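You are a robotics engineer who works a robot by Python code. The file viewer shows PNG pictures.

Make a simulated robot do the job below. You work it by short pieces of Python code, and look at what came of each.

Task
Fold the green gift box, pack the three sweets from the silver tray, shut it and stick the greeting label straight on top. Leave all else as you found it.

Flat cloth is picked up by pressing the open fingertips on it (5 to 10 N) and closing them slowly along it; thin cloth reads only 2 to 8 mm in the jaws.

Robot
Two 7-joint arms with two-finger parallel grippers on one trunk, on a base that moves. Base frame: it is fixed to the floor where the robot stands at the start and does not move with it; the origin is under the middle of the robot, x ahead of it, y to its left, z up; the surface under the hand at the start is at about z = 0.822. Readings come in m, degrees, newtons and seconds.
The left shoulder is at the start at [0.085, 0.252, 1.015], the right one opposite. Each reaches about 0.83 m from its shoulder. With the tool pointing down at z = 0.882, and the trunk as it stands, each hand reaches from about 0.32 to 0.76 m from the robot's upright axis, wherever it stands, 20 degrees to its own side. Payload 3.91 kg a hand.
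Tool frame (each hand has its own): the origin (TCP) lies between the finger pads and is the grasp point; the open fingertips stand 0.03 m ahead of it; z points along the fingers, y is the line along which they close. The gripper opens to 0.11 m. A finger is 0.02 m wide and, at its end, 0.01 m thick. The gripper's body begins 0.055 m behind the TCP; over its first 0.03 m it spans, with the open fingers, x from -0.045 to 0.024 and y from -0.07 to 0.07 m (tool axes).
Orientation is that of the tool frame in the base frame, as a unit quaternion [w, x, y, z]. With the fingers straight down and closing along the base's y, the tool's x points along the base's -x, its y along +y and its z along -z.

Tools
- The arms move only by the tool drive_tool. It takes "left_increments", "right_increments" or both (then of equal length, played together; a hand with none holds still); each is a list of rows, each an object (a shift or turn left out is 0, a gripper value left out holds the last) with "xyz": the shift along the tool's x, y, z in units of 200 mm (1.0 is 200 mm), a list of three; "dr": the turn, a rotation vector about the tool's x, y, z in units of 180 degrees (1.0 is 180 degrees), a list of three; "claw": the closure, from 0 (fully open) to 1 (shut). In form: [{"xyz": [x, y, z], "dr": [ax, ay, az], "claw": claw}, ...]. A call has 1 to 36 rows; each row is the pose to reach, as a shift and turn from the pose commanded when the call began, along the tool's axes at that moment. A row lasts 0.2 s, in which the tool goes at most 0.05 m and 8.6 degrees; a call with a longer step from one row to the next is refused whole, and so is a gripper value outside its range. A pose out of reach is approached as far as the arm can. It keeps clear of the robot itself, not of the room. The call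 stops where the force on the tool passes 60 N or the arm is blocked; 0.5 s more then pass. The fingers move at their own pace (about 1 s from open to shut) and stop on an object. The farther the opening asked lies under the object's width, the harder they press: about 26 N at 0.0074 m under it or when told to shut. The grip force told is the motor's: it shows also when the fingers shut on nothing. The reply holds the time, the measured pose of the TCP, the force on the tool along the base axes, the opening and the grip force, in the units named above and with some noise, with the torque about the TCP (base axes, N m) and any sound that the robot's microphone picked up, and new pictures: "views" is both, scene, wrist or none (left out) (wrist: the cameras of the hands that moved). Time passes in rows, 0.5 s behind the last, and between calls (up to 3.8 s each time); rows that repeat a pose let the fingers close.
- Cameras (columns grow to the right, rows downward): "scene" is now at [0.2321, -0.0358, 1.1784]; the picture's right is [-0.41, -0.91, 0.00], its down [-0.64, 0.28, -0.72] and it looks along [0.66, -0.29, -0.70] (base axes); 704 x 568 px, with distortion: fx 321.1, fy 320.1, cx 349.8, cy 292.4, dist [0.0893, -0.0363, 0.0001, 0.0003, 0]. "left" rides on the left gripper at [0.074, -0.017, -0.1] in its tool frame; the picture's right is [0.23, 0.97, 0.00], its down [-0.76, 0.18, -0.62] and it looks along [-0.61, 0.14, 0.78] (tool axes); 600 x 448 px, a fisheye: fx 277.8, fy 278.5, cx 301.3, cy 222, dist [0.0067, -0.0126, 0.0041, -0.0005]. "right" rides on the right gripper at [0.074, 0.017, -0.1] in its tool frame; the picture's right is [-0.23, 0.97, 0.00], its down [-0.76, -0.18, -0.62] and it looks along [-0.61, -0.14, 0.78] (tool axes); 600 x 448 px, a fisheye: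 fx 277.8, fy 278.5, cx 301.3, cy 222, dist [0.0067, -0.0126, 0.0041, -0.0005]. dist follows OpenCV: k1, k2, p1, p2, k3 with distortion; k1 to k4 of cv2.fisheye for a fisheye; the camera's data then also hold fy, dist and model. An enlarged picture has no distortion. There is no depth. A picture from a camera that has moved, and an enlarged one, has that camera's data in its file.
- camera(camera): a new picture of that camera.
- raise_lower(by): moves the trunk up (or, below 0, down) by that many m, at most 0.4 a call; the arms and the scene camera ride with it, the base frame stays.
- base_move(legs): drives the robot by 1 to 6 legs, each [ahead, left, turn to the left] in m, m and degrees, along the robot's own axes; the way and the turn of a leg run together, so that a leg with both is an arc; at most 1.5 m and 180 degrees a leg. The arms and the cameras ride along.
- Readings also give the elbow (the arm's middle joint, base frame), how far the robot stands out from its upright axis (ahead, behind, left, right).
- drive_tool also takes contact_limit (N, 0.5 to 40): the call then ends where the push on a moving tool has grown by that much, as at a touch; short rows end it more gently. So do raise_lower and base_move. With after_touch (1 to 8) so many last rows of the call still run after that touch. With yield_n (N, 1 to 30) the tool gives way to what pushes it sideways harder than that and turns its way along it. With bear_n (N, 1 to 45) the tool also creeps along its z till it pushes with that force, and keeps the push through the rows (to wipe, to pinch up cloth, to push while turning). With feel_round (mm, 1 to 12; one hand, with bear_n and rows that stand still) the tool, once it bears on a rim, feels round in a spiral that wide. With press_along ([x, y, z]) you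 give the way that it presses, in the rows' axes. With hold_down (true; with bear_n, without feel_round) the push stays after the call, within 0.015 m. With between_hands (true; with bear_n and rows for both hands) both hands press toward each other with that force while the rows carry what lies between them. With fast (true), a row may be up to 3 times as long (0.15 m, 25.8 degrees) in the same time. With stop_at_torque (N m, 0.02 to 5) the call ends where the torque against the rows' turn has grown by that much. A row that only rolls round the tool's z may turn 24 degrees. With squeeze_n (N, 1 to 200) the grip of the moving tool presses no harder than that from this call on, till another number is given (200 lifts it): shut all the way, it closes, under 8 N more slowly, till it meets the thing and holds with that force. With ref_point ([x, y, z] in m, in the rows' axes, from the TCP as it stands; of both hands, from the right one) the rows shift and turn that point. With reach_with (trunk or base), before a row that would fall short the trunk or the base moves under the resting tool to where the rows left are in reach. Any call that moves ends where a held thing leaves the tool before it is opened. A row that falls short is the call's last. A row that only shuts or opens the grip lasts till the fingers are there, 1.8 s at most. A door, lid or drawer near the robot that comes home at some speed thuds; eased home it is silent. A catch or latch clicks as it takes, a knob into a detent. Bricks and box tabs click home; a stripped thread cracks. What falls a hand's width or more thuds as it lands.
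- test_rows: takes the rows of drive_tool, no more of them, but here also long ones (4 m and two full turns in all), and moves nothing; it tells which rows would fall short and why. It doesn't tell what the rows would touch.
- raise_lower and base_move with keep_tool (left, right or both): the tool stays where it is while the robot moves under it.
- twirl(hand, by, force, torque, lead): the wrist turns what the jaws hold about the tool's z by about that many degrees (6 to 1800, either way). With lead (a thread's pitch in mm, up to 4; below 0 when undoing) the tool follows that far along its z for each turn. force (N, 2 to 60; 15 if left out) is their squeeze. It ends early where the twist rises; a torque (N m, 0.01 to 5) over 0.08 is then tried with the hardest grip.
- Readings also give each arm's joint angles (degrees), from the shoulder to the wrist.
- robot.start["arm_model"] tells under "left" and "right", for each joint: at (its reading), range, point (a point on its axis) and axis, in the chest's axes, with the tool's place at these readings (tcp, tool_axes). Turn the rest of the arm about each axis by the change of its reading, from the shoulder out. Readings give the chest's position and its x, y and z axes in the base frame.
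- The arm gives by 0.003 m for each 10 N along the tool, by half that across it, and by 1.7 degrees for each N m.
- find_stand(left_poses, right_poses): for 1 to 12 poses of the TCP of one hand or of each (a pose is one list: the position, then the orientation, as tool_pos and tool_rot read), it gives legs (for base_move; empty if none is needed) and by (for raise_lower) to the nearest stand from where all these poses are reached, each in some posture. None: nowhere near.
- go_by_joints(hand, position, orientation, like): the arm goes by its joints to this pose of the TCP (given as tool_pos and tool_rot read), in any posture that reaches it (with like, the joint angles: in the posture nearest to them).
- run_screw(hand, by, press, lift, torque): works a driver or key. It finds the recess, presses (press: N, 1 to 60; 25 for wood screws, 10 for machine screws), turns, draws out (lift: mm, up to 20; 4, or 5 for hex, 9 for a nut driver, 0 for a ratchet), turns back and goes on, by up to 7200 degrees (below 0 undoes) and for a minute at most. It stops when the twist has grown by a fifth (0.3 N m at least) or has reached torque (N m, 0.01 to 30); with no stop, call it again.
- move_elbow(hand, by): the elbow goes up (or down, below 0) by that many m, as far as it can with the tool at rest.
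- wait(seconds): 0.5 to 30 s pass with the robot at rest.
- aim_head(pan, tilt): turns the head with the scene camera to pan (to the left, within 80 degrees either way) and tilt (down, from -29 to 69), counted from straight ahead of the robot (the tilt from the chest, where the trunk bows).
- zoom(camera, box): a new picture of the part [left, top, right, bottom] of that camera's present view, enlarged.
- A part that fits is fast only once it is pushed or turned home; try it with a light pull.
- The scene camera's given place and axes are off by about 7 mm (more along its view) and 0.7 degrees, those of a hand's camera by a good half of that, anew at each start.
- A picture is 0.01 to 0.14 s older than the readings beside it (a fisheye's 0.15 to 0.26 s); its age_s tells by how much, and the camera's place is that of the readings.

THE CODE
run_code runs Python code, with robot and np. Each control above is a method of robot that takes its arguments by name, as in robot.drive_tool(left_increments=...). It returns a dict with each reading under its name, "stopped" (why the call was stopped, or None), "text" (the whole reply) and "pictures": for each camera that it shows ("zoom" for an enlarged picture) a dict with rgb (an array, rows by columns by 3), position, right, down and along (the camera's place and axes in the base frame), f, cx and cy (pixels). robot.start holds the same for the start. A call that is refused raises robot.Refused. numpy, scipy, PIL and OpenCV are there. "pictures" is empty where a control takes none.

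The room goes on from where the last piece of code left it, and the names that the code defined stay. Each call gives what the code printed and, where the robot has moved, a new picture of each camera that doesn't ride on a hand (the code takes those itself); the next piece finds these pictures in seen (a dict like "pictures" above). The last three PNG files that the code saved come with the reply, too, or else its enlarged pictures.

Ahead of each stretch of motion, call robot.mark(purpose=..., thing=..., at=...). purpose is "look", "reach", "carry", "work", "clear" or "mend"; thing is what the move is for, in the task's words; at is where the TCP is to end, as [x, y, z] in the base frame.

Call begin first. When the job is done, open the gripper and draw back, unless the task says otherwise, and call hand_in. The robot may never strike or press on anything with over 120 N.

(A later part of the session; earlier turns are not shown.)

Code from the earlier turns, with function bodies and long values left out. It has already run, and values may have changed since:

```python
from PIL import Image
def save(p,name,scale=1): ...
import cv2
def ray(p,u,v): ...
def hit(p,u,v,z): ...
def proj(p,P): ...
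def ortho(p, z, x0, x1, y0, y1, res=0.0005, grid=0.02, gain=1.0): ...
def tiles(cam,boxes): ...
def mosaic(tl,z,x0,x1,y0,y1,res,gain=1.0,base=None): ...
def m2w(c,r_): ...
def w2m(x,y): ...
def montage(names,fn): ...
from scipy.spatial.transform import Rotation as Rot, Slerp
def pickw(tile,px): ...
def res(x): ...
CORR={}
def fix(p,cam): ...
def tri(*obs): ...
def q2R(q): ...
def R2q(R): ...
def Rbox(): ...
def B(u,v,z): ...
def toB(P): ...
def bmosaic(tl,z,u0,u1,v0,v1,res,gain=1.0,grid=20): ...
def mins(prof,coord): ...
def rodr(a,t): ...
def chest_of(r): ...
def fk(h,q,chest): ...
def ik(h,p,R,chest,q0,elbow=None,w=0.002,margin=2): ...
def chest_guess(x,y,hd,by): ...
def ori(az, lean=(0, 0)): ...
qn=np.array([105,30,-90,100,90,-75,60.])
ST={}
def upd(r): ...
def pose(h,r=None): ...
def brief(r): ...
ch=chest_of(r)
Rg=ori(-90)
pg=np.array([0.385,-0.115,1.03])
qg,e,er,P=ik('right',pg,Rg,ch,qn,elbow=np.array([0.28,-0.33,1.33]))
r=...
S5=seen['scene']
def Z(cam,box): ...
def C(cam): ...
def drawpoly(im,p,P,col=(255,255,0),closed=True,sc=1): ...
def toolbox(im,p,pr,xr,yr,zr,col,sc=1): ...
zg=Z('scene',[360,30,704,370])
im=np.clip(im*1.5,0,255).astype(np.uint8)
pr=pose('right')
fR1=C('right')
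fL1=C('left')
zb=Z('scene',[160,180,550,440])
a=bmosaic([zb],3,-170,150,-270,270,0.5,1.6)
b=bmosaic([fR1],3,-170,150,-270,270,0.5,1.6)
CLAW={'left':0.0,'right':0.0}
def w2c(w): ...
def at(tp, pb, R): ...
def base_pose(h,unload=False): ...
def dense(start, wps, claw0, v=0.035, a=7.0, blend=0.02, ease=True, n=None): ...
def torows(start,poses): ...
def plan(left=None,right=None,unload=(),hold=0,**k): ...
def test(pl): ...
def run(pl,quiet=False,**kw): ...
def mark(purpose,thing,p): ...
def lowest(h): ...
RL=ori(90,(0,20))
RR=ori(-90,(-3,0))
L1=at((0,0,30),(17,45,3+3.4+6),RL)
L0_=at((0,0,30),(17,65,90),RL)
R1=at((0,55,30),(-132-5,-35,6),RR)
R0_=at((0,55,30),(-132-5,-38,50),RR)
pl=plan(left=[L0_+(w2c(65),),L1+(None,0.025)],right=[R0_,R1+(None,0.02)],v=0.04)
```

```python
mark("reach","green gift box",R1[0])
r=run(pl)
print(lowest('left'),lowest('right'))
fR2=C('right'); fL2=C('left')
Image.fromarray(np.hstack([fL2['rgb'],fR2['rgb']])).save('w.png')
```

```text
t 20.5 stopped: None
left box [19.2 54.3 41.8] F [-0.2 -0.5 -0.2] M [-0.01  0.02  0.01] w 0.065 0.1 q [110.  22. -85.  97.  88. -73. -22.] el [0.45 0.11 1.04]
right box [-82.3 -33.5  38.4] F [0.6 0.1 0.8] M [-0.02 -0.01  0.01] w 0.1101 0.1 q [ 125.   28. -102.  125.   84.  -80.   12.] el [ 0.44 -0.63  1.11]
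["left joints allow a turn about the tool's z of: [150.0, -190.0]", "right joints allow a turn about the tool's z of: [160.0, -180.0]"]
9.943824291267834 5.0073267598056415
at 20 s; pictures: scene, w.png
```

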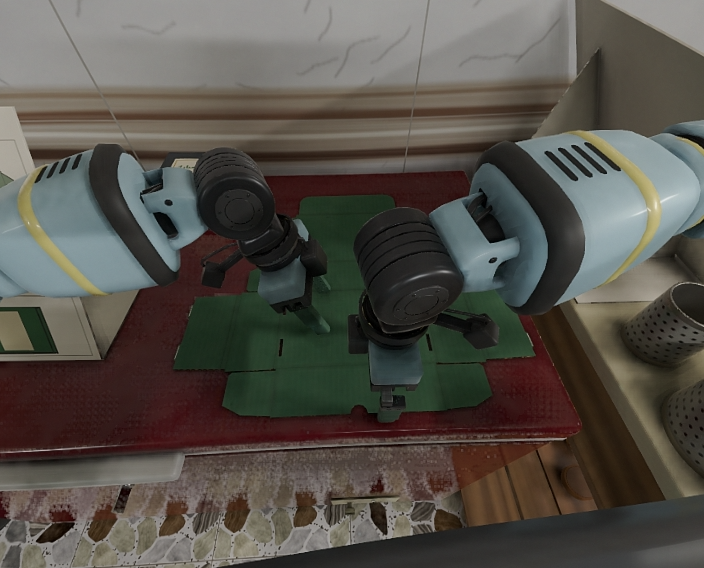

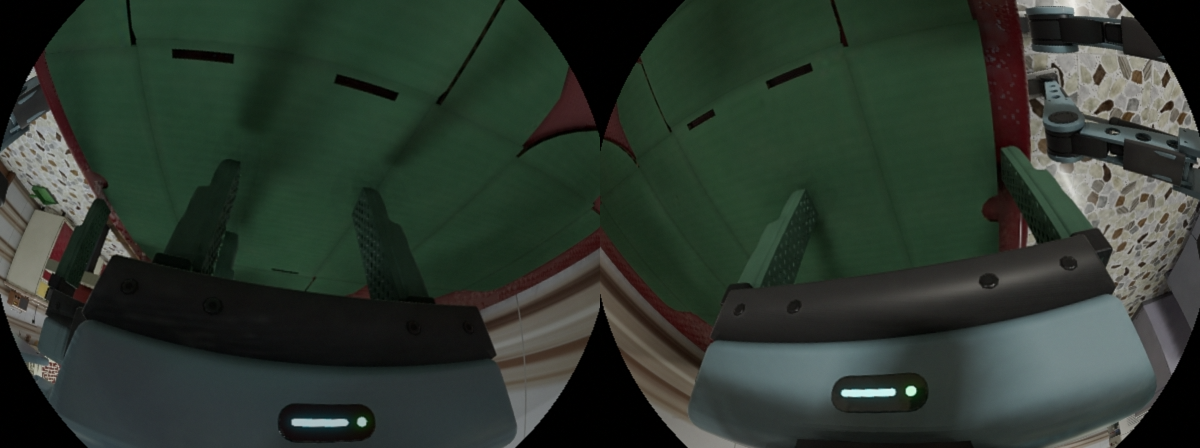

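```python
def rel(h,dbox,n,claw=None,**kw):
    # straight shift by dbox (mm, box axes) in n rows
    p,R=pose(h); d=Rbox()@np.array(dbox,float)/1000; c=CLAW[h] if claw is None else claw
    poses=[(p+d*(i+1)/n,R,CLAW[h]+(c-CLAW[h])*(i+1)/n) for i in range(n)]
    return run(({h:(p,R)},{h:poses}),**kw)
def tdir(h,dbox):
    p,R=pose(h); d=R.T@Rbox()@np.array(dbox,float); return (d/np.linalg.norm(d)).tolist()
mark("work","hold the green gift box down",B(19,54,33))
try:
    r=rel('left',(0,0,-5),4,bear_n=18,hold_down=True,press_along=tdir('left',(0,0,-1)))
except robot.Refused as e: print('refused',e)
print(lowest('left'))
```

```text
t 21.5 stopped: None
left box [17.1 54.5 34.2] F [-0.8  2.8 21.9] M [0.05 0.13 0.03] w 0.0648 0.0 q [109.  22. -85.  97.  88. -72. -23.] el [0.45 0.1  1.03]
right box [-83.3 -33.5  38.3] F [ 0.4 -0.2  0.8] M [ 0.03  0.   -0.05] w 0.1101 0.2 q [ 125.   28. -102.  125.   84.  -80.   12.] el [ 0.44 -0.63  1.11]
["left joints allow a turn about the tool's z of: [150.0, -190.0]"]
2.596768168055319
at 22 s; pictures: scene
```

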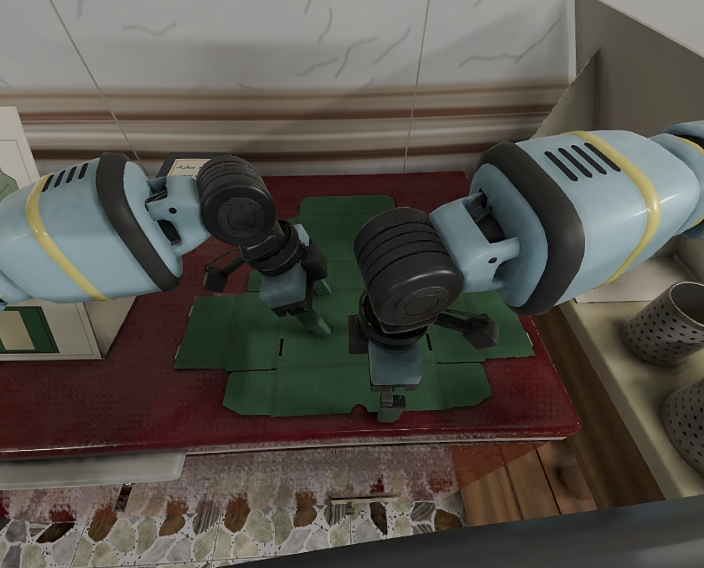

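```python
def tp(h,t):
    p,R=pose(h); return toB(p+R@np.array(t,float)/1000)
mark("reach","front wall of the green gift box",B(-78,-34,33.5))
r=rel('right',(0,0,-6.5),4,contact_limit=2.0)
print(lowest('right'),tp('right',(0,55,30)),tp('right',(0,-55,30)))
```

```text
t 23.0 stopped: stopped in row 4 (right hand): the force on the tool changed by as much as was asked; the commanded pose now lies on the row's line, as far along as the tool got
left box [17.1 54.4 34.2] F [-0.5  2.5 18.7] M [0.03 0.02 0.02] w 0.0648 0.0 q [109.  22. -85.  97.  88. -73. -22.] el [0.45 0.1  1.03]
right box [-82.7 -34.1  33.8] F [-0.1  0.7  0.7] M [ 0.02 -0.03 -0.04] w 0.1101 0.0 q [ 125.   28. -103.  125.   84.  -79.   12.] el [ 0.44 -0.63  1.1 ]
["right joints allow a turn about the tool's z of: [160.0, -180.0]", "stopped in row 4 (right hand): the force on the tool changed by as much as was asked; the commanded pose now lies on the row's line, as far along as the tool got"]
0.30756269576803774 [-135.9838  -33.7544    0.8996] [-26.1419 -34.0662   6.7873]
at 23 s; pictures: scene
```

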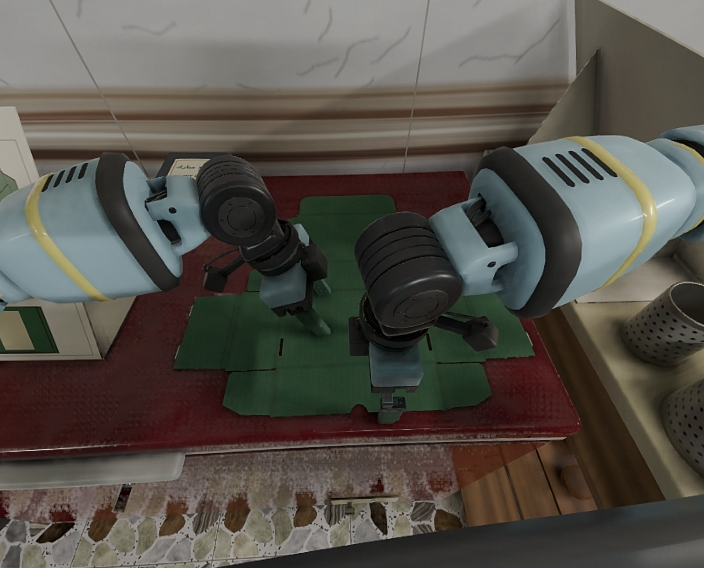

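```python
r=rel('right',(7,0,-0.2),5,contact_limit=4.0)
print(lowest('right'),tp('right',(0,55,30)))
z=Z('right',[360,110,460,210]); save(z,'z1.png')
```

```text
t 24.5 stopped: stopped in row 5 (right hand): the force on the tool changed by as much as was asked; the commanded pose now lies on the row's line, as far along as the tool got
left box [17.1 54.4 34.2] F [-1.4  2.9 18.3] M [ 0.05  0.   -0.01] w 0.0648 0.1 q [109.  22. -85.  97.  88. -73. -22.] el [0.45 0.1  1.03]
right box [-79.5 -33.8  33.1] F [-0.1 -0.9  1.6] M [-0.03  0.08 -0.01] w 0.1101 0.0 q [ 124.   28. -103.  124.   84.  -79.   11.] el [ 0.44 -0.63  1.1 ]
["right joints allow a turn about the tool's z of: [160.0, -180.0]", "stopped in row 5 (right hand): the force on the tool changed by as much as was asked; the commanded pose now lies on the row's line, as far along as the tool got"]
0.07073740773666515 [-133.0275  -33.4378    0.575 ]
at 24 s; pictures: scene, z1.png
```

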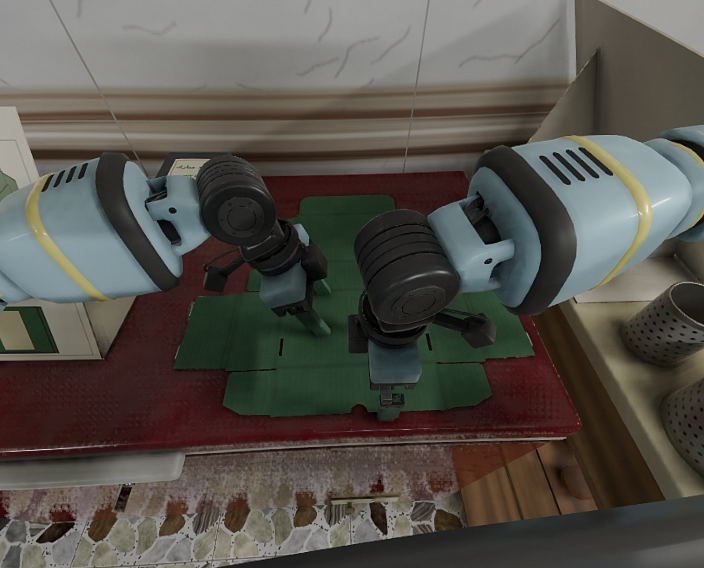

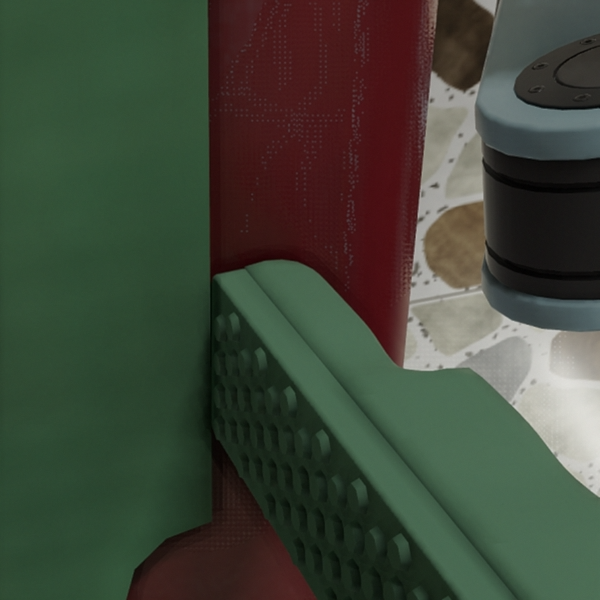

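```python
def arcposes(h,tpt,pts_box,Rs=None,claw=None):
    p,R=pose(h); c=CLAW[h] if claw is None else claw
    out=[]
    for i,pb in enumerate(pts_box):
        Ri=R if Rs is None else Rs[i]
        ci=c[i] if hasattr(c,'__len__') else c
        out.append(at(tpt,pb,Ri)+(ci,))
    return ({h:(p,R)},{h:out})
t0=tp('right',(0,55,30)); Rr=-67-t0[0]-1.7
ths=[0,0.5,3,7,12,18,24,30,36,41,45]
ptsb=[(-67-(Rr+(0.5 if i==0 else 0))*np.cos(np.radians(t)),t0[1],t0[2]+Rr*np.sin(np.radians(t))) for i,t in enumerate(ths)]
pl=arcposes('right',(0,55,30),ptsb)
mark("work","front wall of the green gift box",pl[1]['right'][-1][0])
r=run(pl); print(tp('right',(0,55,30)))
fR3=C('right'); fL3=C('left')
Image.fromarray(np.hstack([fL3['rgb'],fR3['rgb']])).save('w.png')
z=Z('right',[340,90,480,230]); save(z,'z1.png')
```

```text
t 27.8 stopped: None
left box [17.2 54.2 34.2] F [-0.3  2.3 17.7] M [ 0.02  0.2  -0.01] w 0.0648 0.1 q [109.  22. -85.  97.  87. -73. -22.] el [0.46 0.1  1.03]
right box [-61.2 -33.7  78.9] F [-0.7  0.3 -0.8] M [0.01 0.02 0.  ] w 0.1101 0.0 q [128.  29. -98. 121.  91. -83.   7.] el [ 0.44 -0.63  1.12]
["right joints allow a turn about the tool's z of: [160.0, -170.0]"]
[-114.6199  -33.1996   46.1509]
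at 28 s; pictures: scene, w.png, z1.png
```

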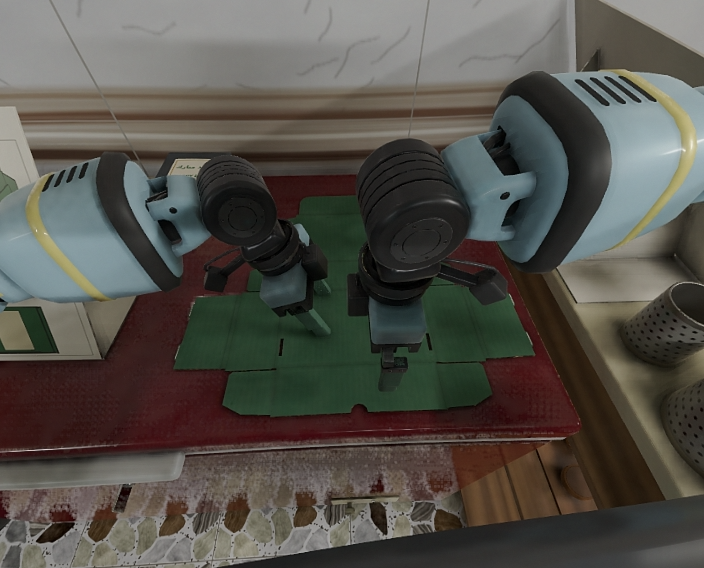

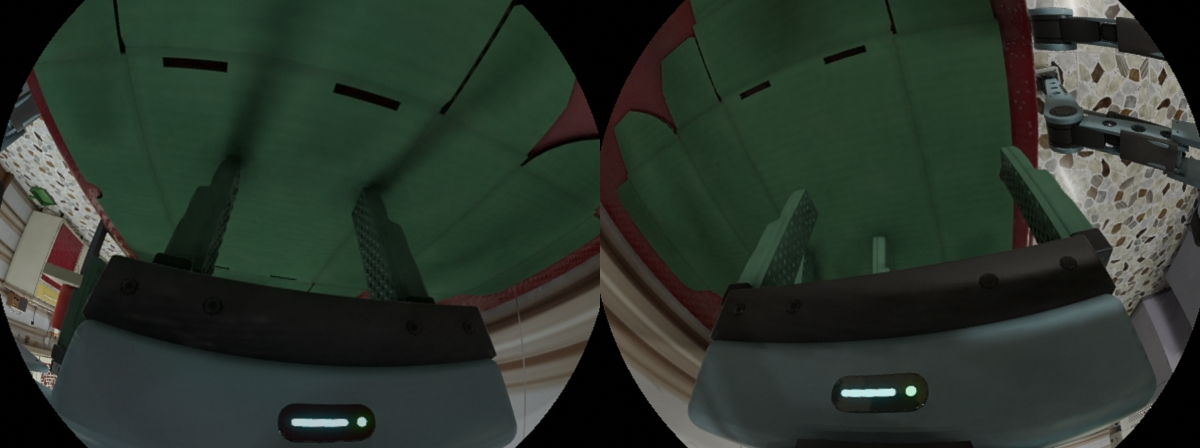

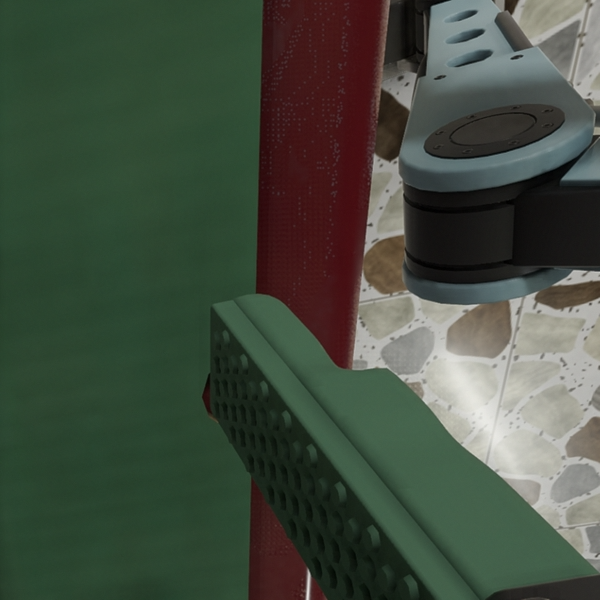

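```python
zb2=Z('scene',[160,180,550,440])
a=bmosaic([zb],3,-170,-40,-200,200,0.33,1.6); b=bmosaic([zb2],3,-170,-40,-200,200,0.33,1.6)
Image.fromarray(np.vstack([a,b])).save('o.png')
z=Z('scene',[210,350,330,440]); save(z,'z1.png',1.3)
z=Z('left',[40,130,160,270]); save(z,'z2.png',1.3)
```

```text
at 28 s; pictures: o.png, z1.png, z2.png
```

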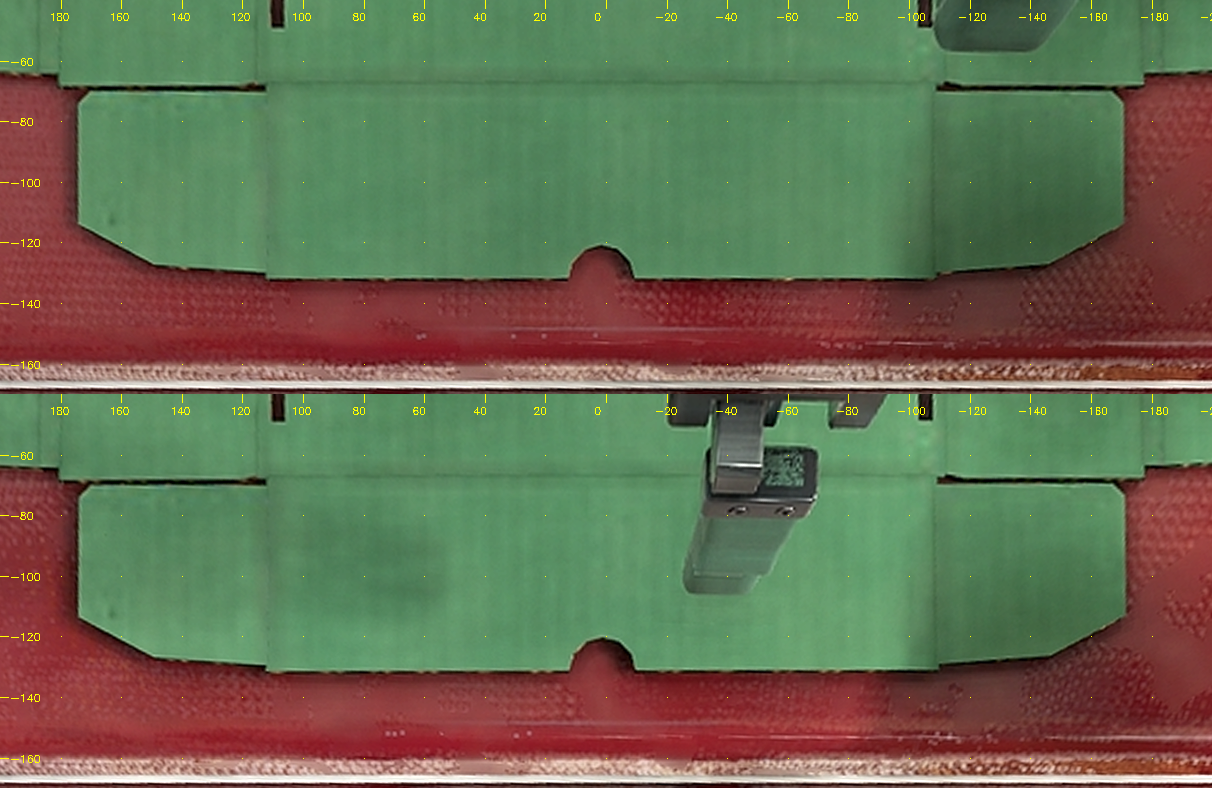

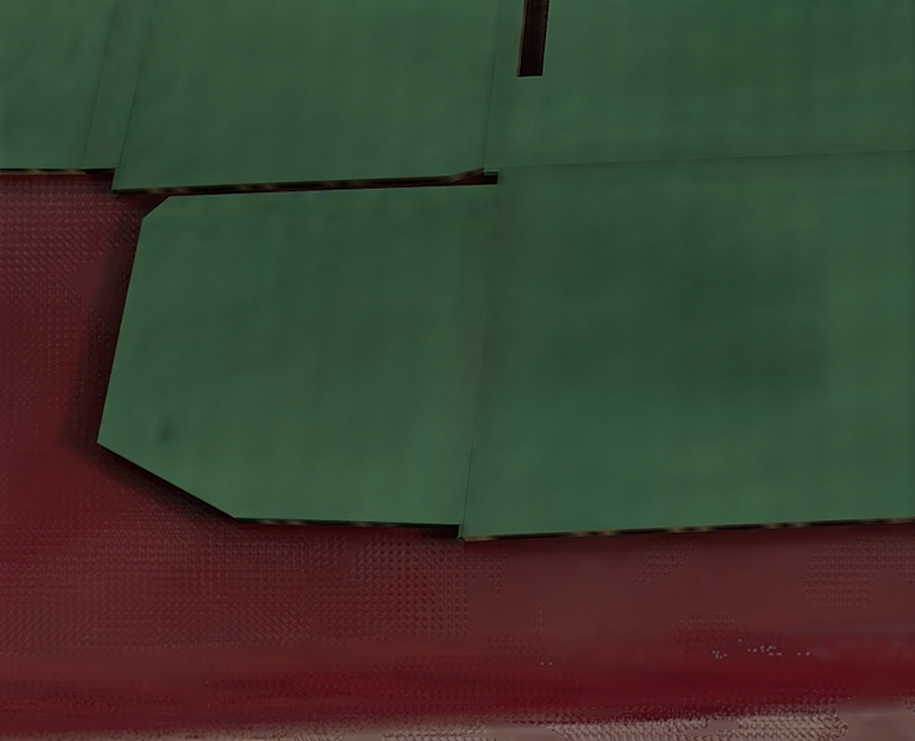

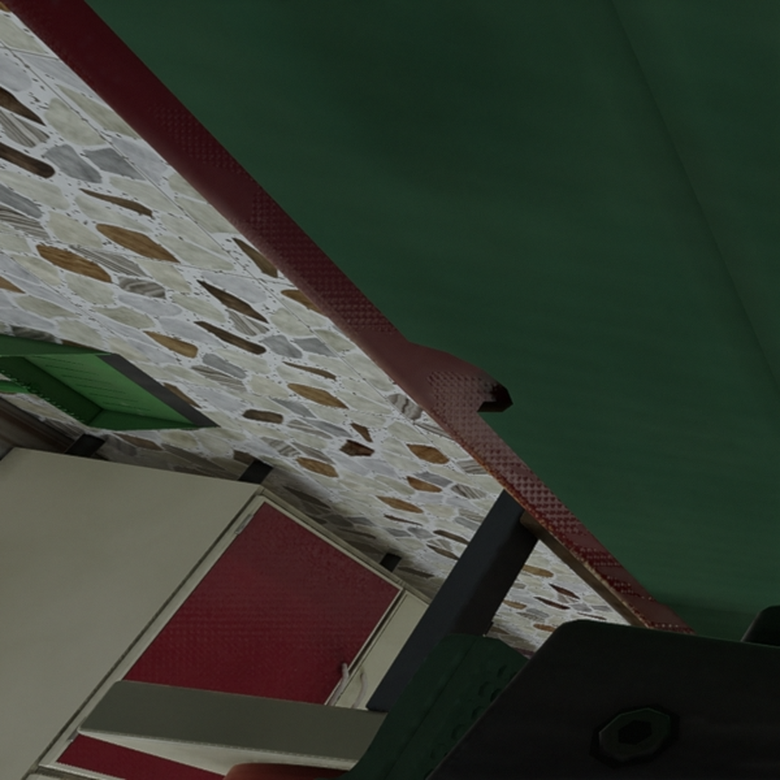

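```python
R1=at((0,55,30),(-136,-34,1.0),RR)
mark("mend","front wall of the green gift box",R1[0])
pl=plan(right=[at((0,55,30),(-136,-34,22),RR),R1+(None,0.008)],v=0.02,blend=0.01)
r=run(pl); print(lowest('right'),tp('right',(0,55,30)))
z=Z('right',[360,110,460,210]); save(z,'z1.png')
```

```text
t 29.2 stopped: None
left box [17.2 54.2 34.3] F [-0.2  1.3 16.6] M [ 0.03  0.2  -0.07] w 0.0648 0.1 q [110.  22. -85.  97.  88. -73. -22.] el [0.46 0.11 1.03]
right box [-80.1 -35.7  36.6] F [0.5 0.1 5.9] M [0.07 0.31 0.02] w 0.11 0.1 q [ 126.   28. -102.  124.   85.  -80.   11.] el [ 0.44 -0.63  1.1 ]
["right joints allow a turn about the tool's z of: [160.0, -180.0]"]
3.2831757466607048 [-133.4954  -36.152     3.8284]
at 29 s; pictures: scene, z1.png
```

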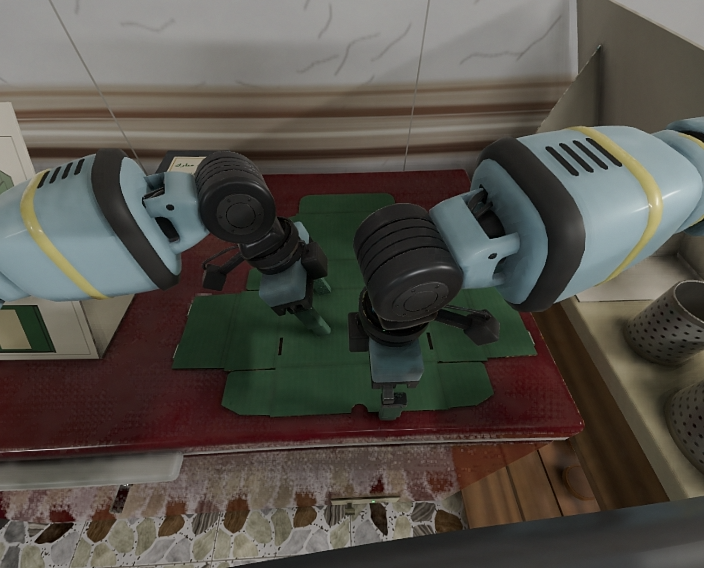

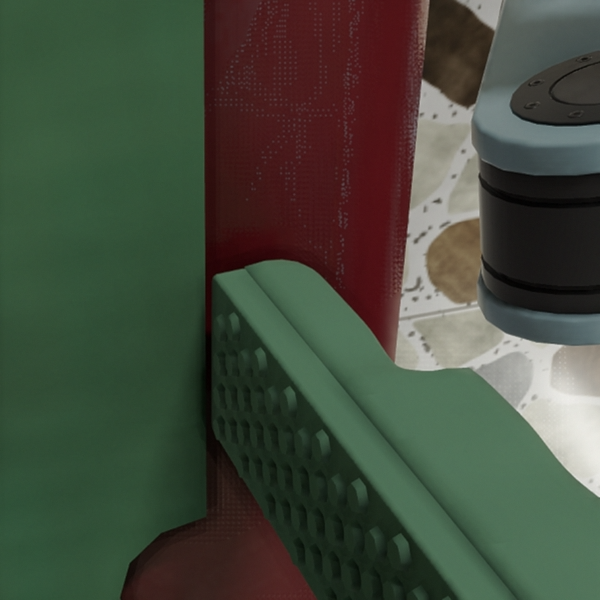

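```python
rc=robot.camera(camera='right'); print(rc.keys()); print(rc['text'])
# camera mount from the start readings
MOUNT={}
for h in ('left','right'):
    pc=robot.start['pictures'][h]; p,R=pose(h,robot.start); Rc=np.array([pc['right'],pc['down'],pc['along']]).T
    MOUNT[h]=(R.T@(np.array(pc['position'])-p),R.T@Rc); print(MOUNT[h])
def campose(h):
    pc=robot.camera(camera=h)['pictures'][h]; Rc=np.array([pc['right'],pc['down'],pc['along']]).T
    u,_,vt=np.linalg.svd(Rc@MOUNT[h][1].T); R=u@vt
    return np.array(pc['position'])-R@MOUNT[h][0],R
for i in range(3):
    p,R=campose('right'); print(toB(p),toB(p+R@np.array([0,.055,.03])))
print(toB(R1[0]))
```

```text
dict_keys(['stopped', 'text', 'taken', 'pictures'])
taken
(array([ 0.0726, -0.0179, -0.1007]), array([[ 0.2262, -0.7623, -0.6065],
       [ 0.9741,  0.1766,  0.1413],
       [-0.0006, -0.6227,  0.7824]]))
(array([ 0.0743,  0.0149, -0.1018]), array([[-0.2263, -0.7596, -0.6097],
       [ 0.9741, -0.1771, -0.1409],
       [-0.0011, -0.6257,  0.78  ]]))
[-82.1701 -34.8875  34.6065] [-135.5883  -35.3985    1.8766]
[-82.1701 -34.8875  34.6065] [-135.5883  -35.3985    1.8766]
[-82.1701 -34.8875  34.6065] [-135.5883  -35.3985    1.8766]
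[-82.6455 -34.      33.8374]
at 29 s; pictures: none, as the robot has not moved
```

```python
def unfix_pose(q,h):
    dp,dr=CORR[h]; R2=np.array([q['right'],q['down'],q['along']]).T; Rc=R2@Rot.from_rotvec(dr).as_matrix().T
    pos=q['position']-Rc@dp; u,_,vt=np.linalg.svd(Rc@MOUNT[h][1].T); R=u@vt
    return pos-R@MOUNT[h][0]
print('R1',toB(unfix_pose(fR1,'right')),toB([0.4501,-0.3624,1.0306]))
print('R2',toB(unfix_pose(fR2,'right')),(-82.3,-33.5,38.4),(-83.3,-33.5,38.3))
print('R3',toB(unfix_pose(fR3,'right')),(-61.2,-33.7,78.9))
print('L1',toB(unfix_pose(fL1,'left')),toB([0.5124,-0.139,1.1725]))
print('L2',toB(unfix_pose(fL2,'left')),(19.2,54.3,41.8))
print('L3',toB(unfix_pose(fL3,'left')),(17.2,54.2,34.2))
print('Lnow',toB(campose('left')[0]))
print(ST['r']['text'])
z=Z('right',[360,110,460,210]); save(z,'z1.png')
```

```text
R1 [-81.4619 -68.1554 206.6599] [-80.333 -68.601 208.6  ]
R2 [-85.3023 -34.7839  36.2799] (-82.3, -33.5, 38.4) (-83.3, -33.5, 38.3)
R3 [-61.4111 -33.5049  77.8276] (-61.2, -33.7, 78.9)
L1 [-41.3797 160.6863 351.4306] [-39.1739 159.6418 350.5   ]
L2 [18.58   54.521  40.2969] (19.2, 54.3, 41.8)
L3 [17.4531 55.8253 32.7314] (17.2, 54.2, 34.2)
Lnow [17.4689 55.8152 32.7507]
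time_s: 29.2
left_tool_pos: [0.5587, -0.2492, 0.8563]
left_tool_rot: [0.119, 0.728, 0.662, -0.13]
left_contact_force: [-0.1, 1.3, 16.6]
left_still pressing with: 18
left_moment: [0.05, 0.2, -0.07]
left_grip_width: 0.0648
left_grasp_force: 0.1
left_joint angles: [110.0, 22.5, -85.0, 97.2, 87.7, -73.1, -22.1]
left_elbow: [0.455, 0.1055, 1.0303]
right_tool_pos: [0.4534, -0.3297, 0.8586]
right_tool_rot: [0.016, -0.675, 0.737, -0.02]
right_contact_force: [0.5, 0.1, 5.9]
right_moment: [0.1, 0.3, 0.02]
right_grip_width: 0.11
right_grasp_force: 0.1
right_joint angles: [125.7, 28.2, -102.4, 124.4, 85.0, -79.9, 11.1]
right_elbow: [0.4441, -0.6318, 1.105]
right joints allow a turn about the tool's z of: [160.0, -180.0]
trunk travel left (down, up): [-0.354, 0.16]
robot x, y, heading: [0.0653, -0.2461, -0.5]
stands out: [0.554, 0.307, 0.414, 0.449]
chest position: [0.1229, -0.2451, 1.097]
chest axes: [[0.8597, -0.0042, -0.5108], [0.0047, 1.0, -0.0002], [0.5108, -0.0022, 0.8597]]
head pan, tilt: [-8.1, 52.1]
at 29 s; pictures: z1.png
```

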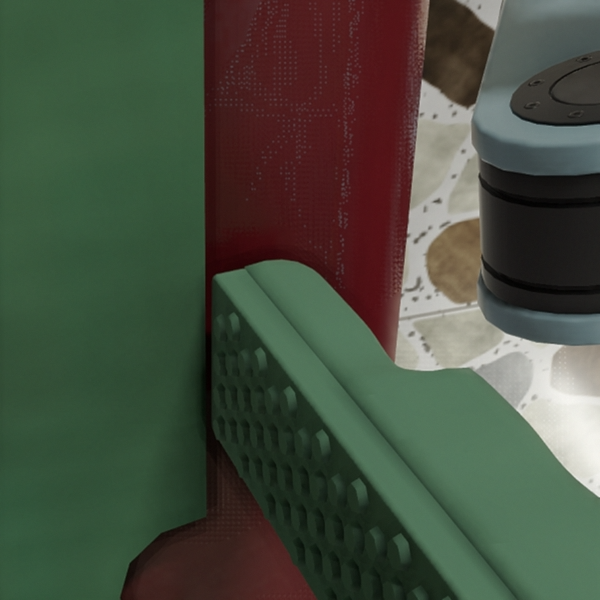

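```python
def cmp(h):
    p,R=campose(h); p2,R2=pose(h); print(h,'cam-reading',(toB(p)-toB(p2)).round(1),np.degrees(Rot.from_matrix(R@R2.T).as_rotvec()).round(2))
r=rel('right',(-3,0,0),2); print(lowest('right'),tp('right',(0,55,30))); cmp('right')
z=Z('right',[360,110,460,210]); save(z,'z1.png')
```

```text
t 29.9 stopped: None
left box [17.2 54.2 34.2] F [-0.8  1.5 17.7] M [ 0.01  0.16 -0.01] w 0.0648 0.1 q [110.  22. -85.  97.  88. -73. -22.] el [0.46 0.11 1.03]
right box [-83.1 -33.9  34.6] F [-0.2  0.1  0.4] M [-0.02 -0.01 -0.02] w 0.1101 0.0 q [ 126.   28. -103.  125.   85.  -80.   12.] el [ 0.44 -0.63  1.11]
["right joints allow a turn about the tool's z of: [160.0, -180.0]"]
1.2806203411876993 [-136.4793  -34.3228    1.8284]
right cam-reading [-2.5 -2.2 -1.9] [-0.22 -0.08 -0.01]
at 30 s; pictures: scene, z1.png
```

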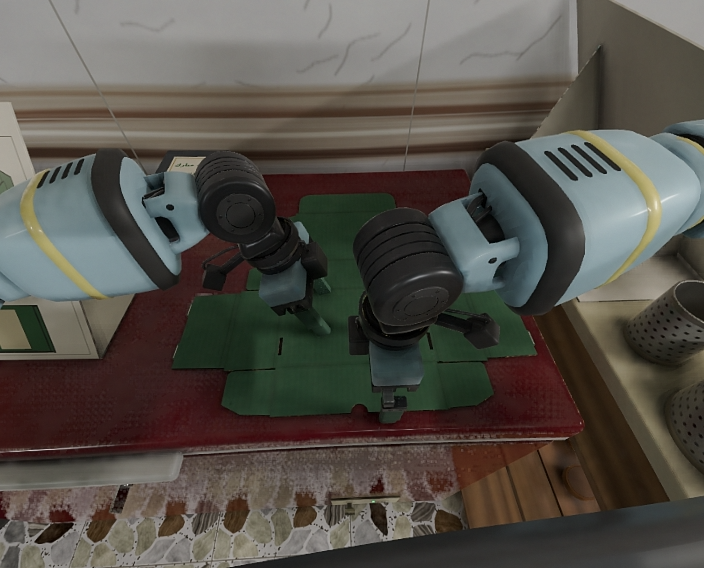

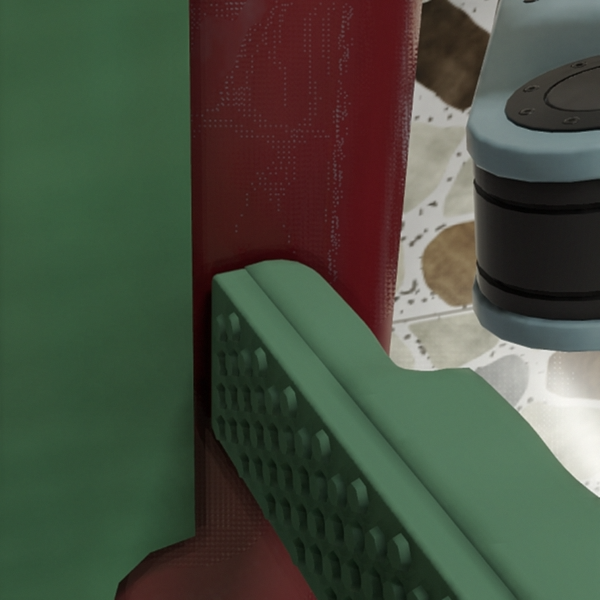

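```python
t0=tp('right',(0,55,30)); 
ptsb=[t0+np.array(d) for d in ((1,0,-1.4),(2,0,-1.4),(2.5,0,-1.4),(2.5,0,-1.4),(2.5,0,-1.4),(2.5,0,-1.2))]
for t in (2,5,9,13,16,18,18):
    ptsb.append(t0+np.array([2.5+65.5*(1-np.cos(np.radians(t))),0,-1.4+65.5*np.sin(np.radians(t))]))
pl=arcposes('right',(0,55,30),ptsb)
mark("work","front wall of the green gift box",pl[1]['right'][-1][0])
r=run(pl,bear_n=7,press_along=tdir('right',(1,0,0))); print(tp('right',(0,55,30))); cmp('right')
fR3=C('right'); fL3=C('left')
Image.fromarray(np.hstack([fL3['rgb'],fR3['rgb']])).save('w.png')
z=Z('right',[360,110,460,210]); save(z,'z1.png')
```

```text
t 33.0 stopped: None
left box [18.4 54.3 34.7] F [ 0.9  1.5 18.2] M [0.02 0.2  0.09] w 0.0648 0.0 q [110.  22. -85.  97.  88. -73. -22.] el [0.46 0.11 1.03]
right box [-71.  -34.6  53.3] F [-0.5  0.1 -0.3] M [ 0.    0.   -0.01] w 0.1101 0.1 q [ 127.   29. -101.  123.   88.  -81.    9.] el [ 0.44 -0.63  1.11]
["right joints allow a turn about the tool's z of: [160.0, -180.0]"]
[-124.3636  -34.9939   20.5284]
right cam-reading [-2.6 -0.5 -2.5] [-0.23 -0.15  0.03]
at 33 s; pictures: scene, w.png, z1.png
```

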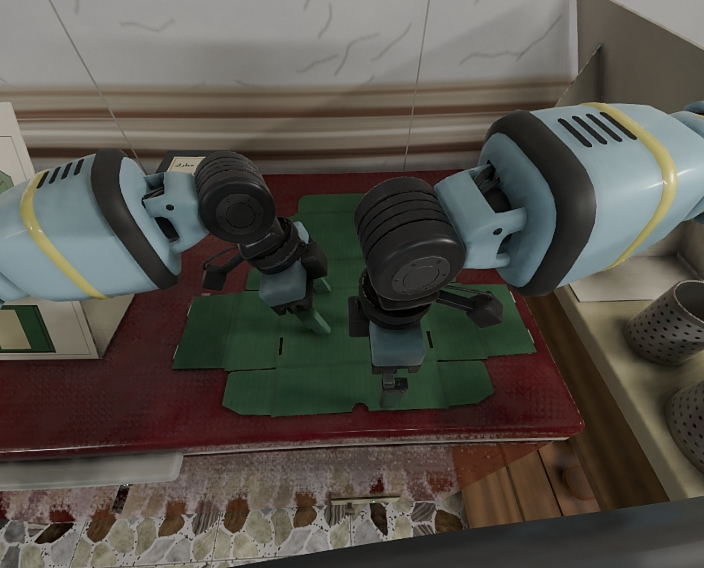

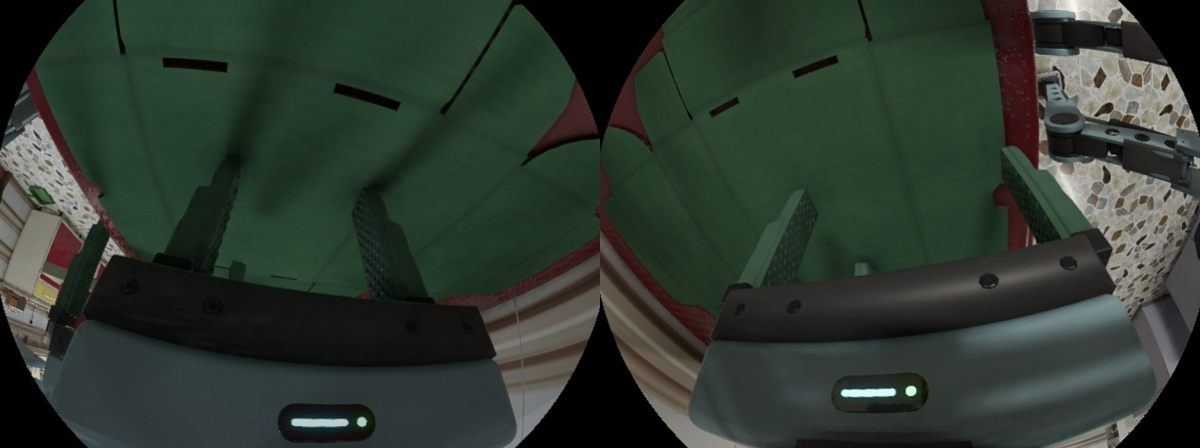

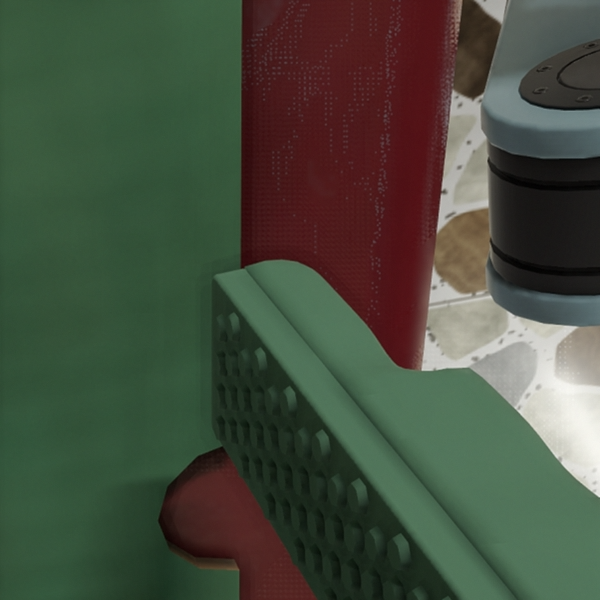

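```python
zb3=Z('scene',[160,180,550,440]); zr=Z('right',[250,0,450,200]); zl=Z('left',[20,100,200,280])
a=bmosaic([zb3],3,-170,0,-200,200,0.33,1.6); b=bmosaic([fR3,zr],3,-170,0,-200,200,0.33,1.6); c=bmosaic([fL3,zl],3,-170,0,-200,200,0.33,2.2)
Image.fromarray(np.vstack([a,b,c])).save('o.png')
z=Z('scene',[210,350,330,440]); save(z,'z1.png',1.3)
```

```text
at 33 s; pictures: o.png, z1.png
```

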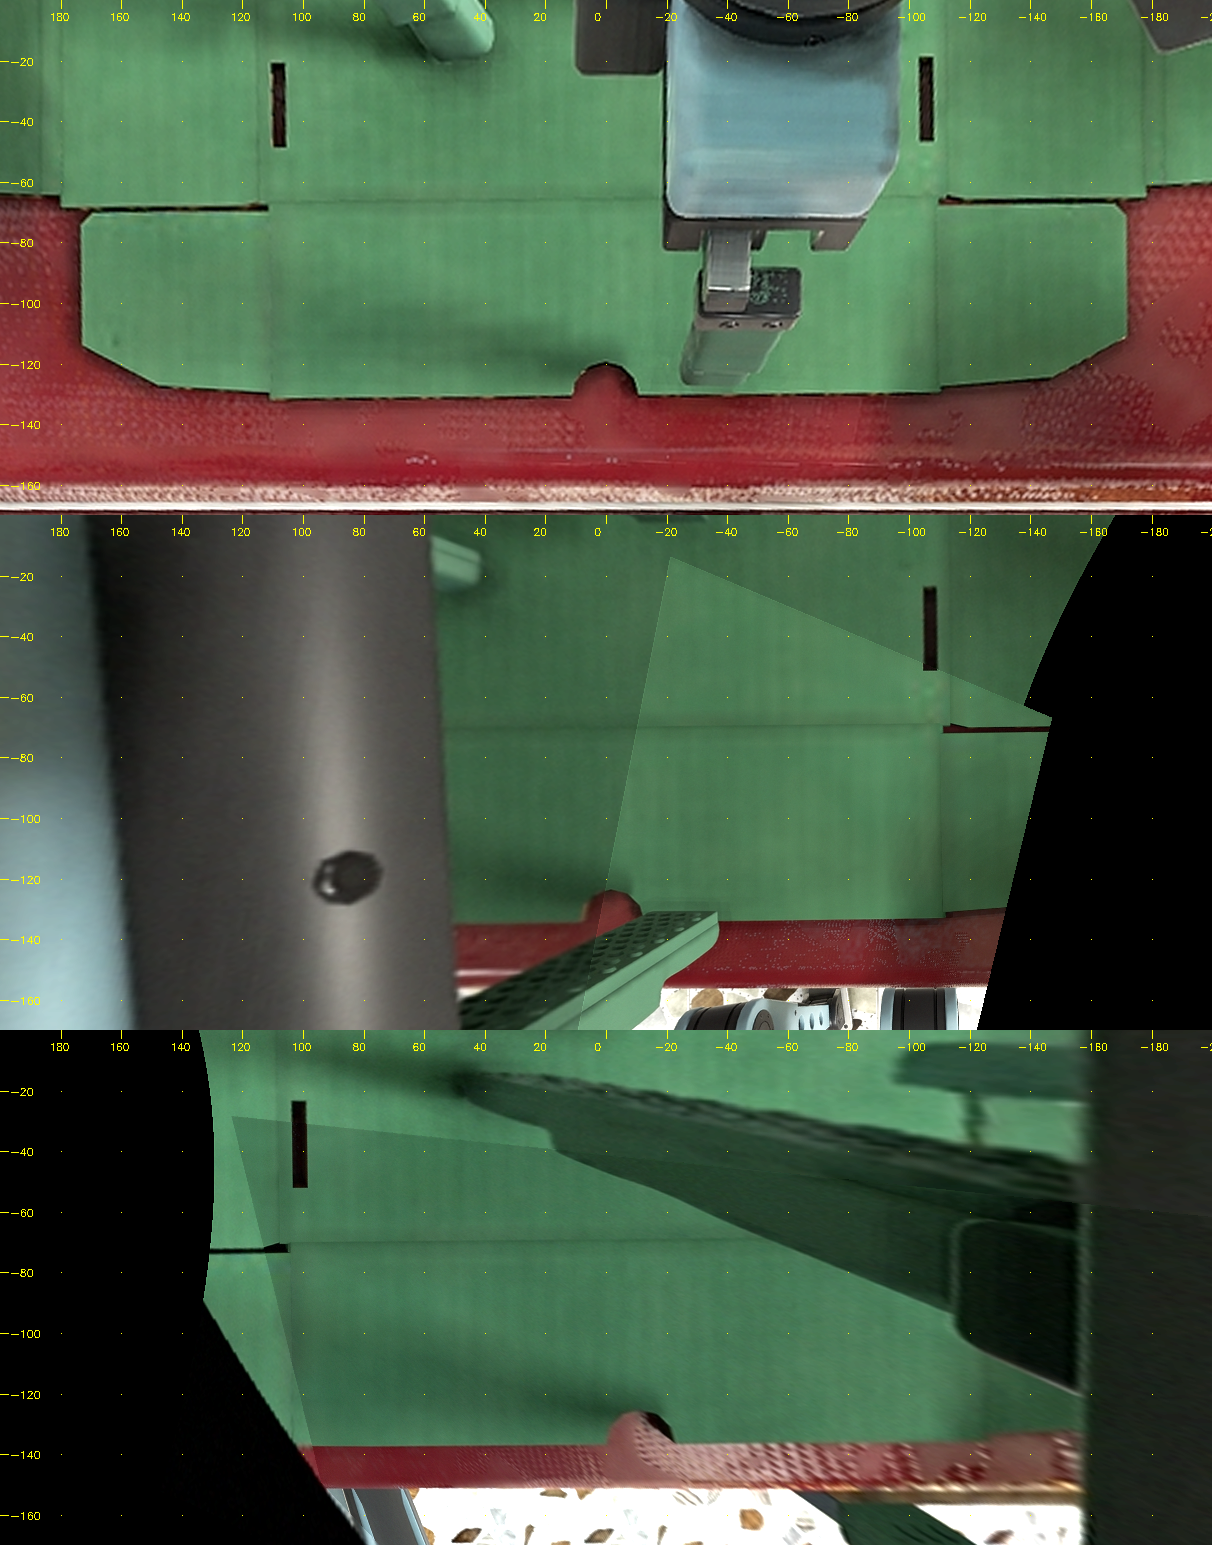

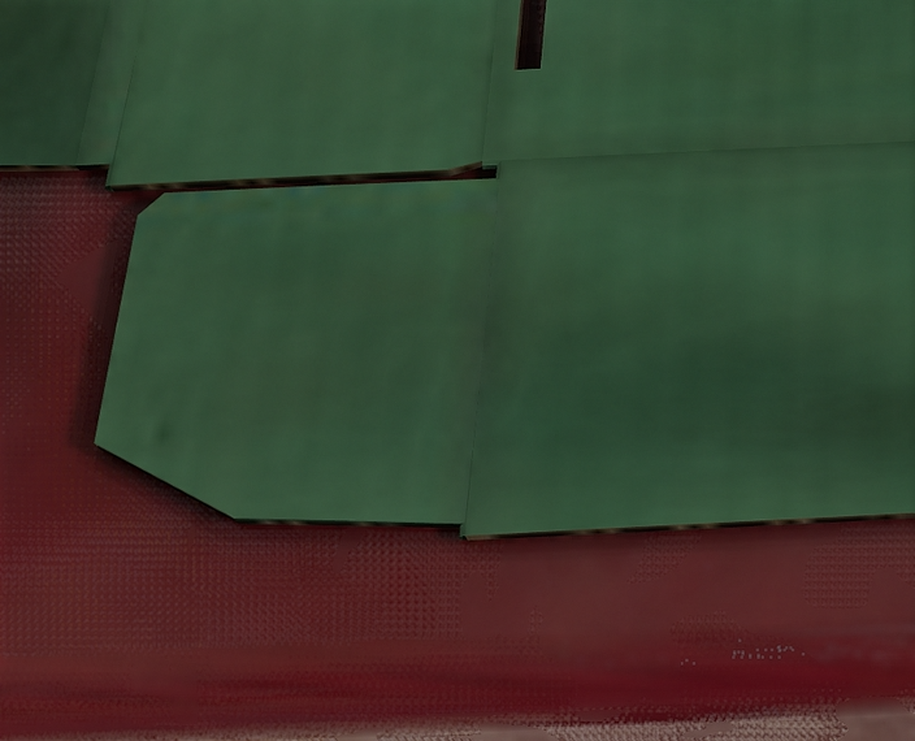

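```python
print(ST['r']['text']); print(ST['r'].keys())
```

```text
time_s: 33.0
left_tool_pos: [0.5599, -0.2493, 0.8567]
left_tool_rot: [0.12, 0.726, 0.664, -0.13]
left_contact_force: [1.0, 1.4, 18.2]
left_still pressing with: 18
left_moment: [0.04, 0.2, 0.09]
left_grip_width: 0.0648
left_grasp_force: 0.0
left_joint angles: [110.0, 22.5, -85.0, 97.2, 87.6, -73.0, -21.8]
left_elbow: [0.455, 0.1055, 1.0303]
right_tool_pos: [0.4626, -0.3294, 0.8753]
right_tool_rot: [0.016, -0.675, 0.737, -0.02]
right_contact_force: [-0.5, 0.1, -0.3]
right_moment: [0.0, 0.0, -0.01]
right_grip_width: 0.1101
right_grasp_force: 0.1
right_joint angles: [127.0, 28.7, -100.6, 123.1, 87.5, -81.4, 9.0]
right_elbow: [0.4431, -0.6339, 1.1136]
right joints allow a turn about the tool's z of: [160.0, -180.0]
trunk travel left (down, up): [-0.349, 0.165]
robot x, y, heading: [0.0653, -0.2462, -0.5]
stands out: [0.554, 0.307, 0.414, 0.451]
chest position: [0.1231, -0.2452, 1.0969]
chest axes: [[0.8596, -0.0042, -0.511], [0.0047, 1.0, -0.0002], [0.511, -0.0023, 0.8596]]
head pan, tilt: [-8.1, 52.1]
dict_keys(['stopped', 'text', 'time_s', 'left_tool_pos', 'left_tool_rot', 'left_contact_force', 'left_still pressing with', 'left_moment', 'left_grip_width', 'left_grasp_force', 'left_joint angles', 'left_elbow', 'right_tool_pos', 'right_tool_rot', 'right_contact_force', 'right_moment', 'right_grip_width', 'right_grasp_force', 'right_joint angles', 'right_elbow', "right joints allow a turn about the tool's z of", 'trunk travel left (down, up)', 'robot x, y, heading', 'stands out', 'chest position', 'chest axes', 'head pan, tilt', 'pictures'])
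at 33 s; pictures: none, as the robot has not moved
```

```python
def seq(h,wps,unload=False,**k):
    st=base_pose(h,unload); return st,dense(st,wps,CLAW[h],**k)
def both(l=None,r_=None,dl=0,dr=0):
    st={};D={}
    for h,x,d in (('left',l,dl),('right',r_,dr)):
        if x is not None: st[h]=x[0]; D[h]=[x[0]+(CLAW[h],)]*d+list(x[1])
    n=max(len(d) for d in D.values())
    for h in D: D[h]+=[D[h][-1]]*(n-len(D[h]))
    return st,D
pL,RL_=pose('left')
sl=seq('left',[(pL+Rbox()@np.array([-0.049,0,0]),RL_)],v=0.009,blend=0.0)
RR2=ori(-90,(-25,0))
sr=seq('right',[at((0,55,30),(-180,-35,35),ori(-90,(-14,0)))+(None,0.02),at((0,40,30),(-186,-35,14),RR2)+(w2c(80),0.02),at((0,40,30),(-185,-35,-14),RR2)+(None,0.012)],blend=0.01)
pl=both(sl,sr); test(pl); print(len(sl[1]),len(sr[1]))
```

```text
9 rows: right hand would fall short: row 6, 7, 8, 9 (row 6: joint 4 at its end (1 is at the shoulder); short by 0.015 m and 4.0 degrees; the last pose is in reach with the trunk moved by 0.05 m; with reach_with the robot looks for a place from which the rows are in reach)
7 9
at 33 s; pictures: scene
```

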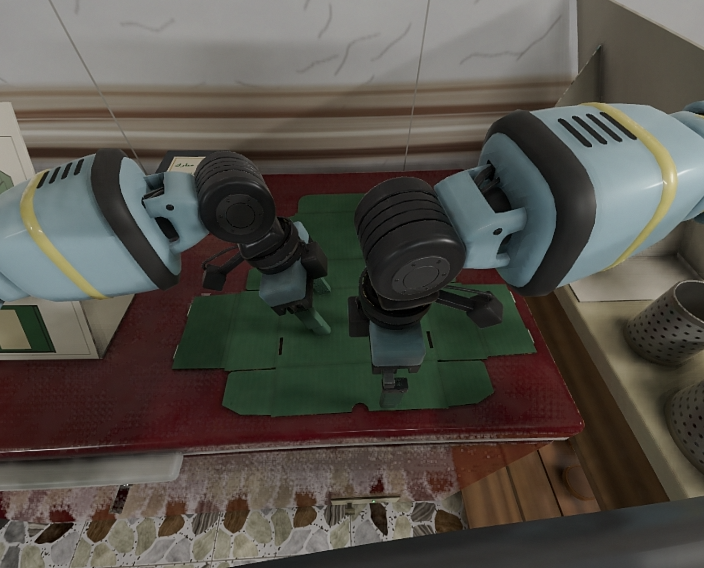

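```python
sl=seq('left',[(pL+Rbox()@np.array([-0.045,0,0]),RL_)],v=0.009,blend=0.0)
for ln in (22,18):
    RR2=ori(-90,(-ln,0))
    sr=seq('right',[at((0,55,30),(-176,-28,32),ori(-90,(-12,0)))+(None,0.02),at((0,55,30),(-181,-28,14),RR2)+(None,0.02),at((0,55,30),(-180,-28,-14),RR2)+(None,0.01)],blend=0.01)
    pl=both(sl,sr); test(pl)
    print(ik('right',*sr[1][-1][:2],chest_of(ST['r']),np.array(ST['r']['right_joint angles']))[0].round(0))
```

```text
9 rows: every row is in reach
[ 124.   19. -105.  142.   64.  -93.   40.]
8 rows: every row is in reach
[ 124.   20. -105.  140.   67.  -89.   36.]
at 33 s; pictures: scene
```

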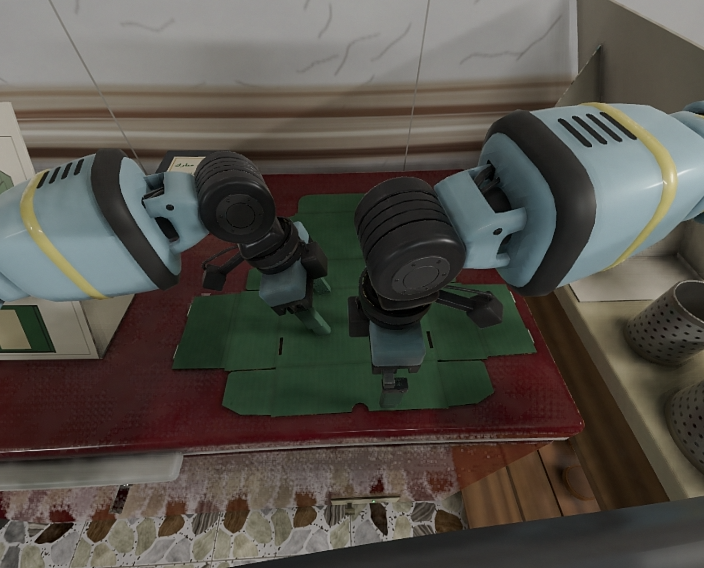

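```python
RR2=ori(-90,(-20,0))
sr=seq('right',[at((0,55,30),(-176,-28,32),ori(-90,(-12,0)))+(None,0.02),at((0,55,30),(-182,-28,14),RR2)+(None,0.02),at((0,55,30),(-181,-28,-14),RR2)+(None,0.01)],blend=0.01)
pl=both(sl,sr)
mark("carry","green gift box, front wall over the counter's edge",sl[1][-1][0])
r=run(pl); print(tp('right',(0,55,30)))
fR3=C('right'); fL3=C('left')
Image.fromarray(np.hstack([fL3['rgb'],fR3['rgb']])).save('w.png')
```

```text
t 35.3 stopped: None
left box [-23.1  55.2  34.4] F [ 8.4  1.7 20.8] M [ 0.04  0.25 -0.01] w 0.0636 0.1 q [109.  25. -86. 107.  84. -73. -15.] el [0.45 0.12 1.02]
right box [-137.5  -27.6   32.3] F [-0.2  1.  -0.3] M [ 0.   -0.04  0.01] w 0.1101 0.1 q [ 127.   19. -108.  140.   66.  -88.   40.] el [ 0.46 -0.58  1.12]
["left joints allow a turn about the tool's z of: [150.0, -190.0]", "right joints allow a turn about the tool's z of: [140.0, -230.0]"]
[-178.7482  -27.3821  -14.869 ]
at 35 s; pictures: scene, w.png
```

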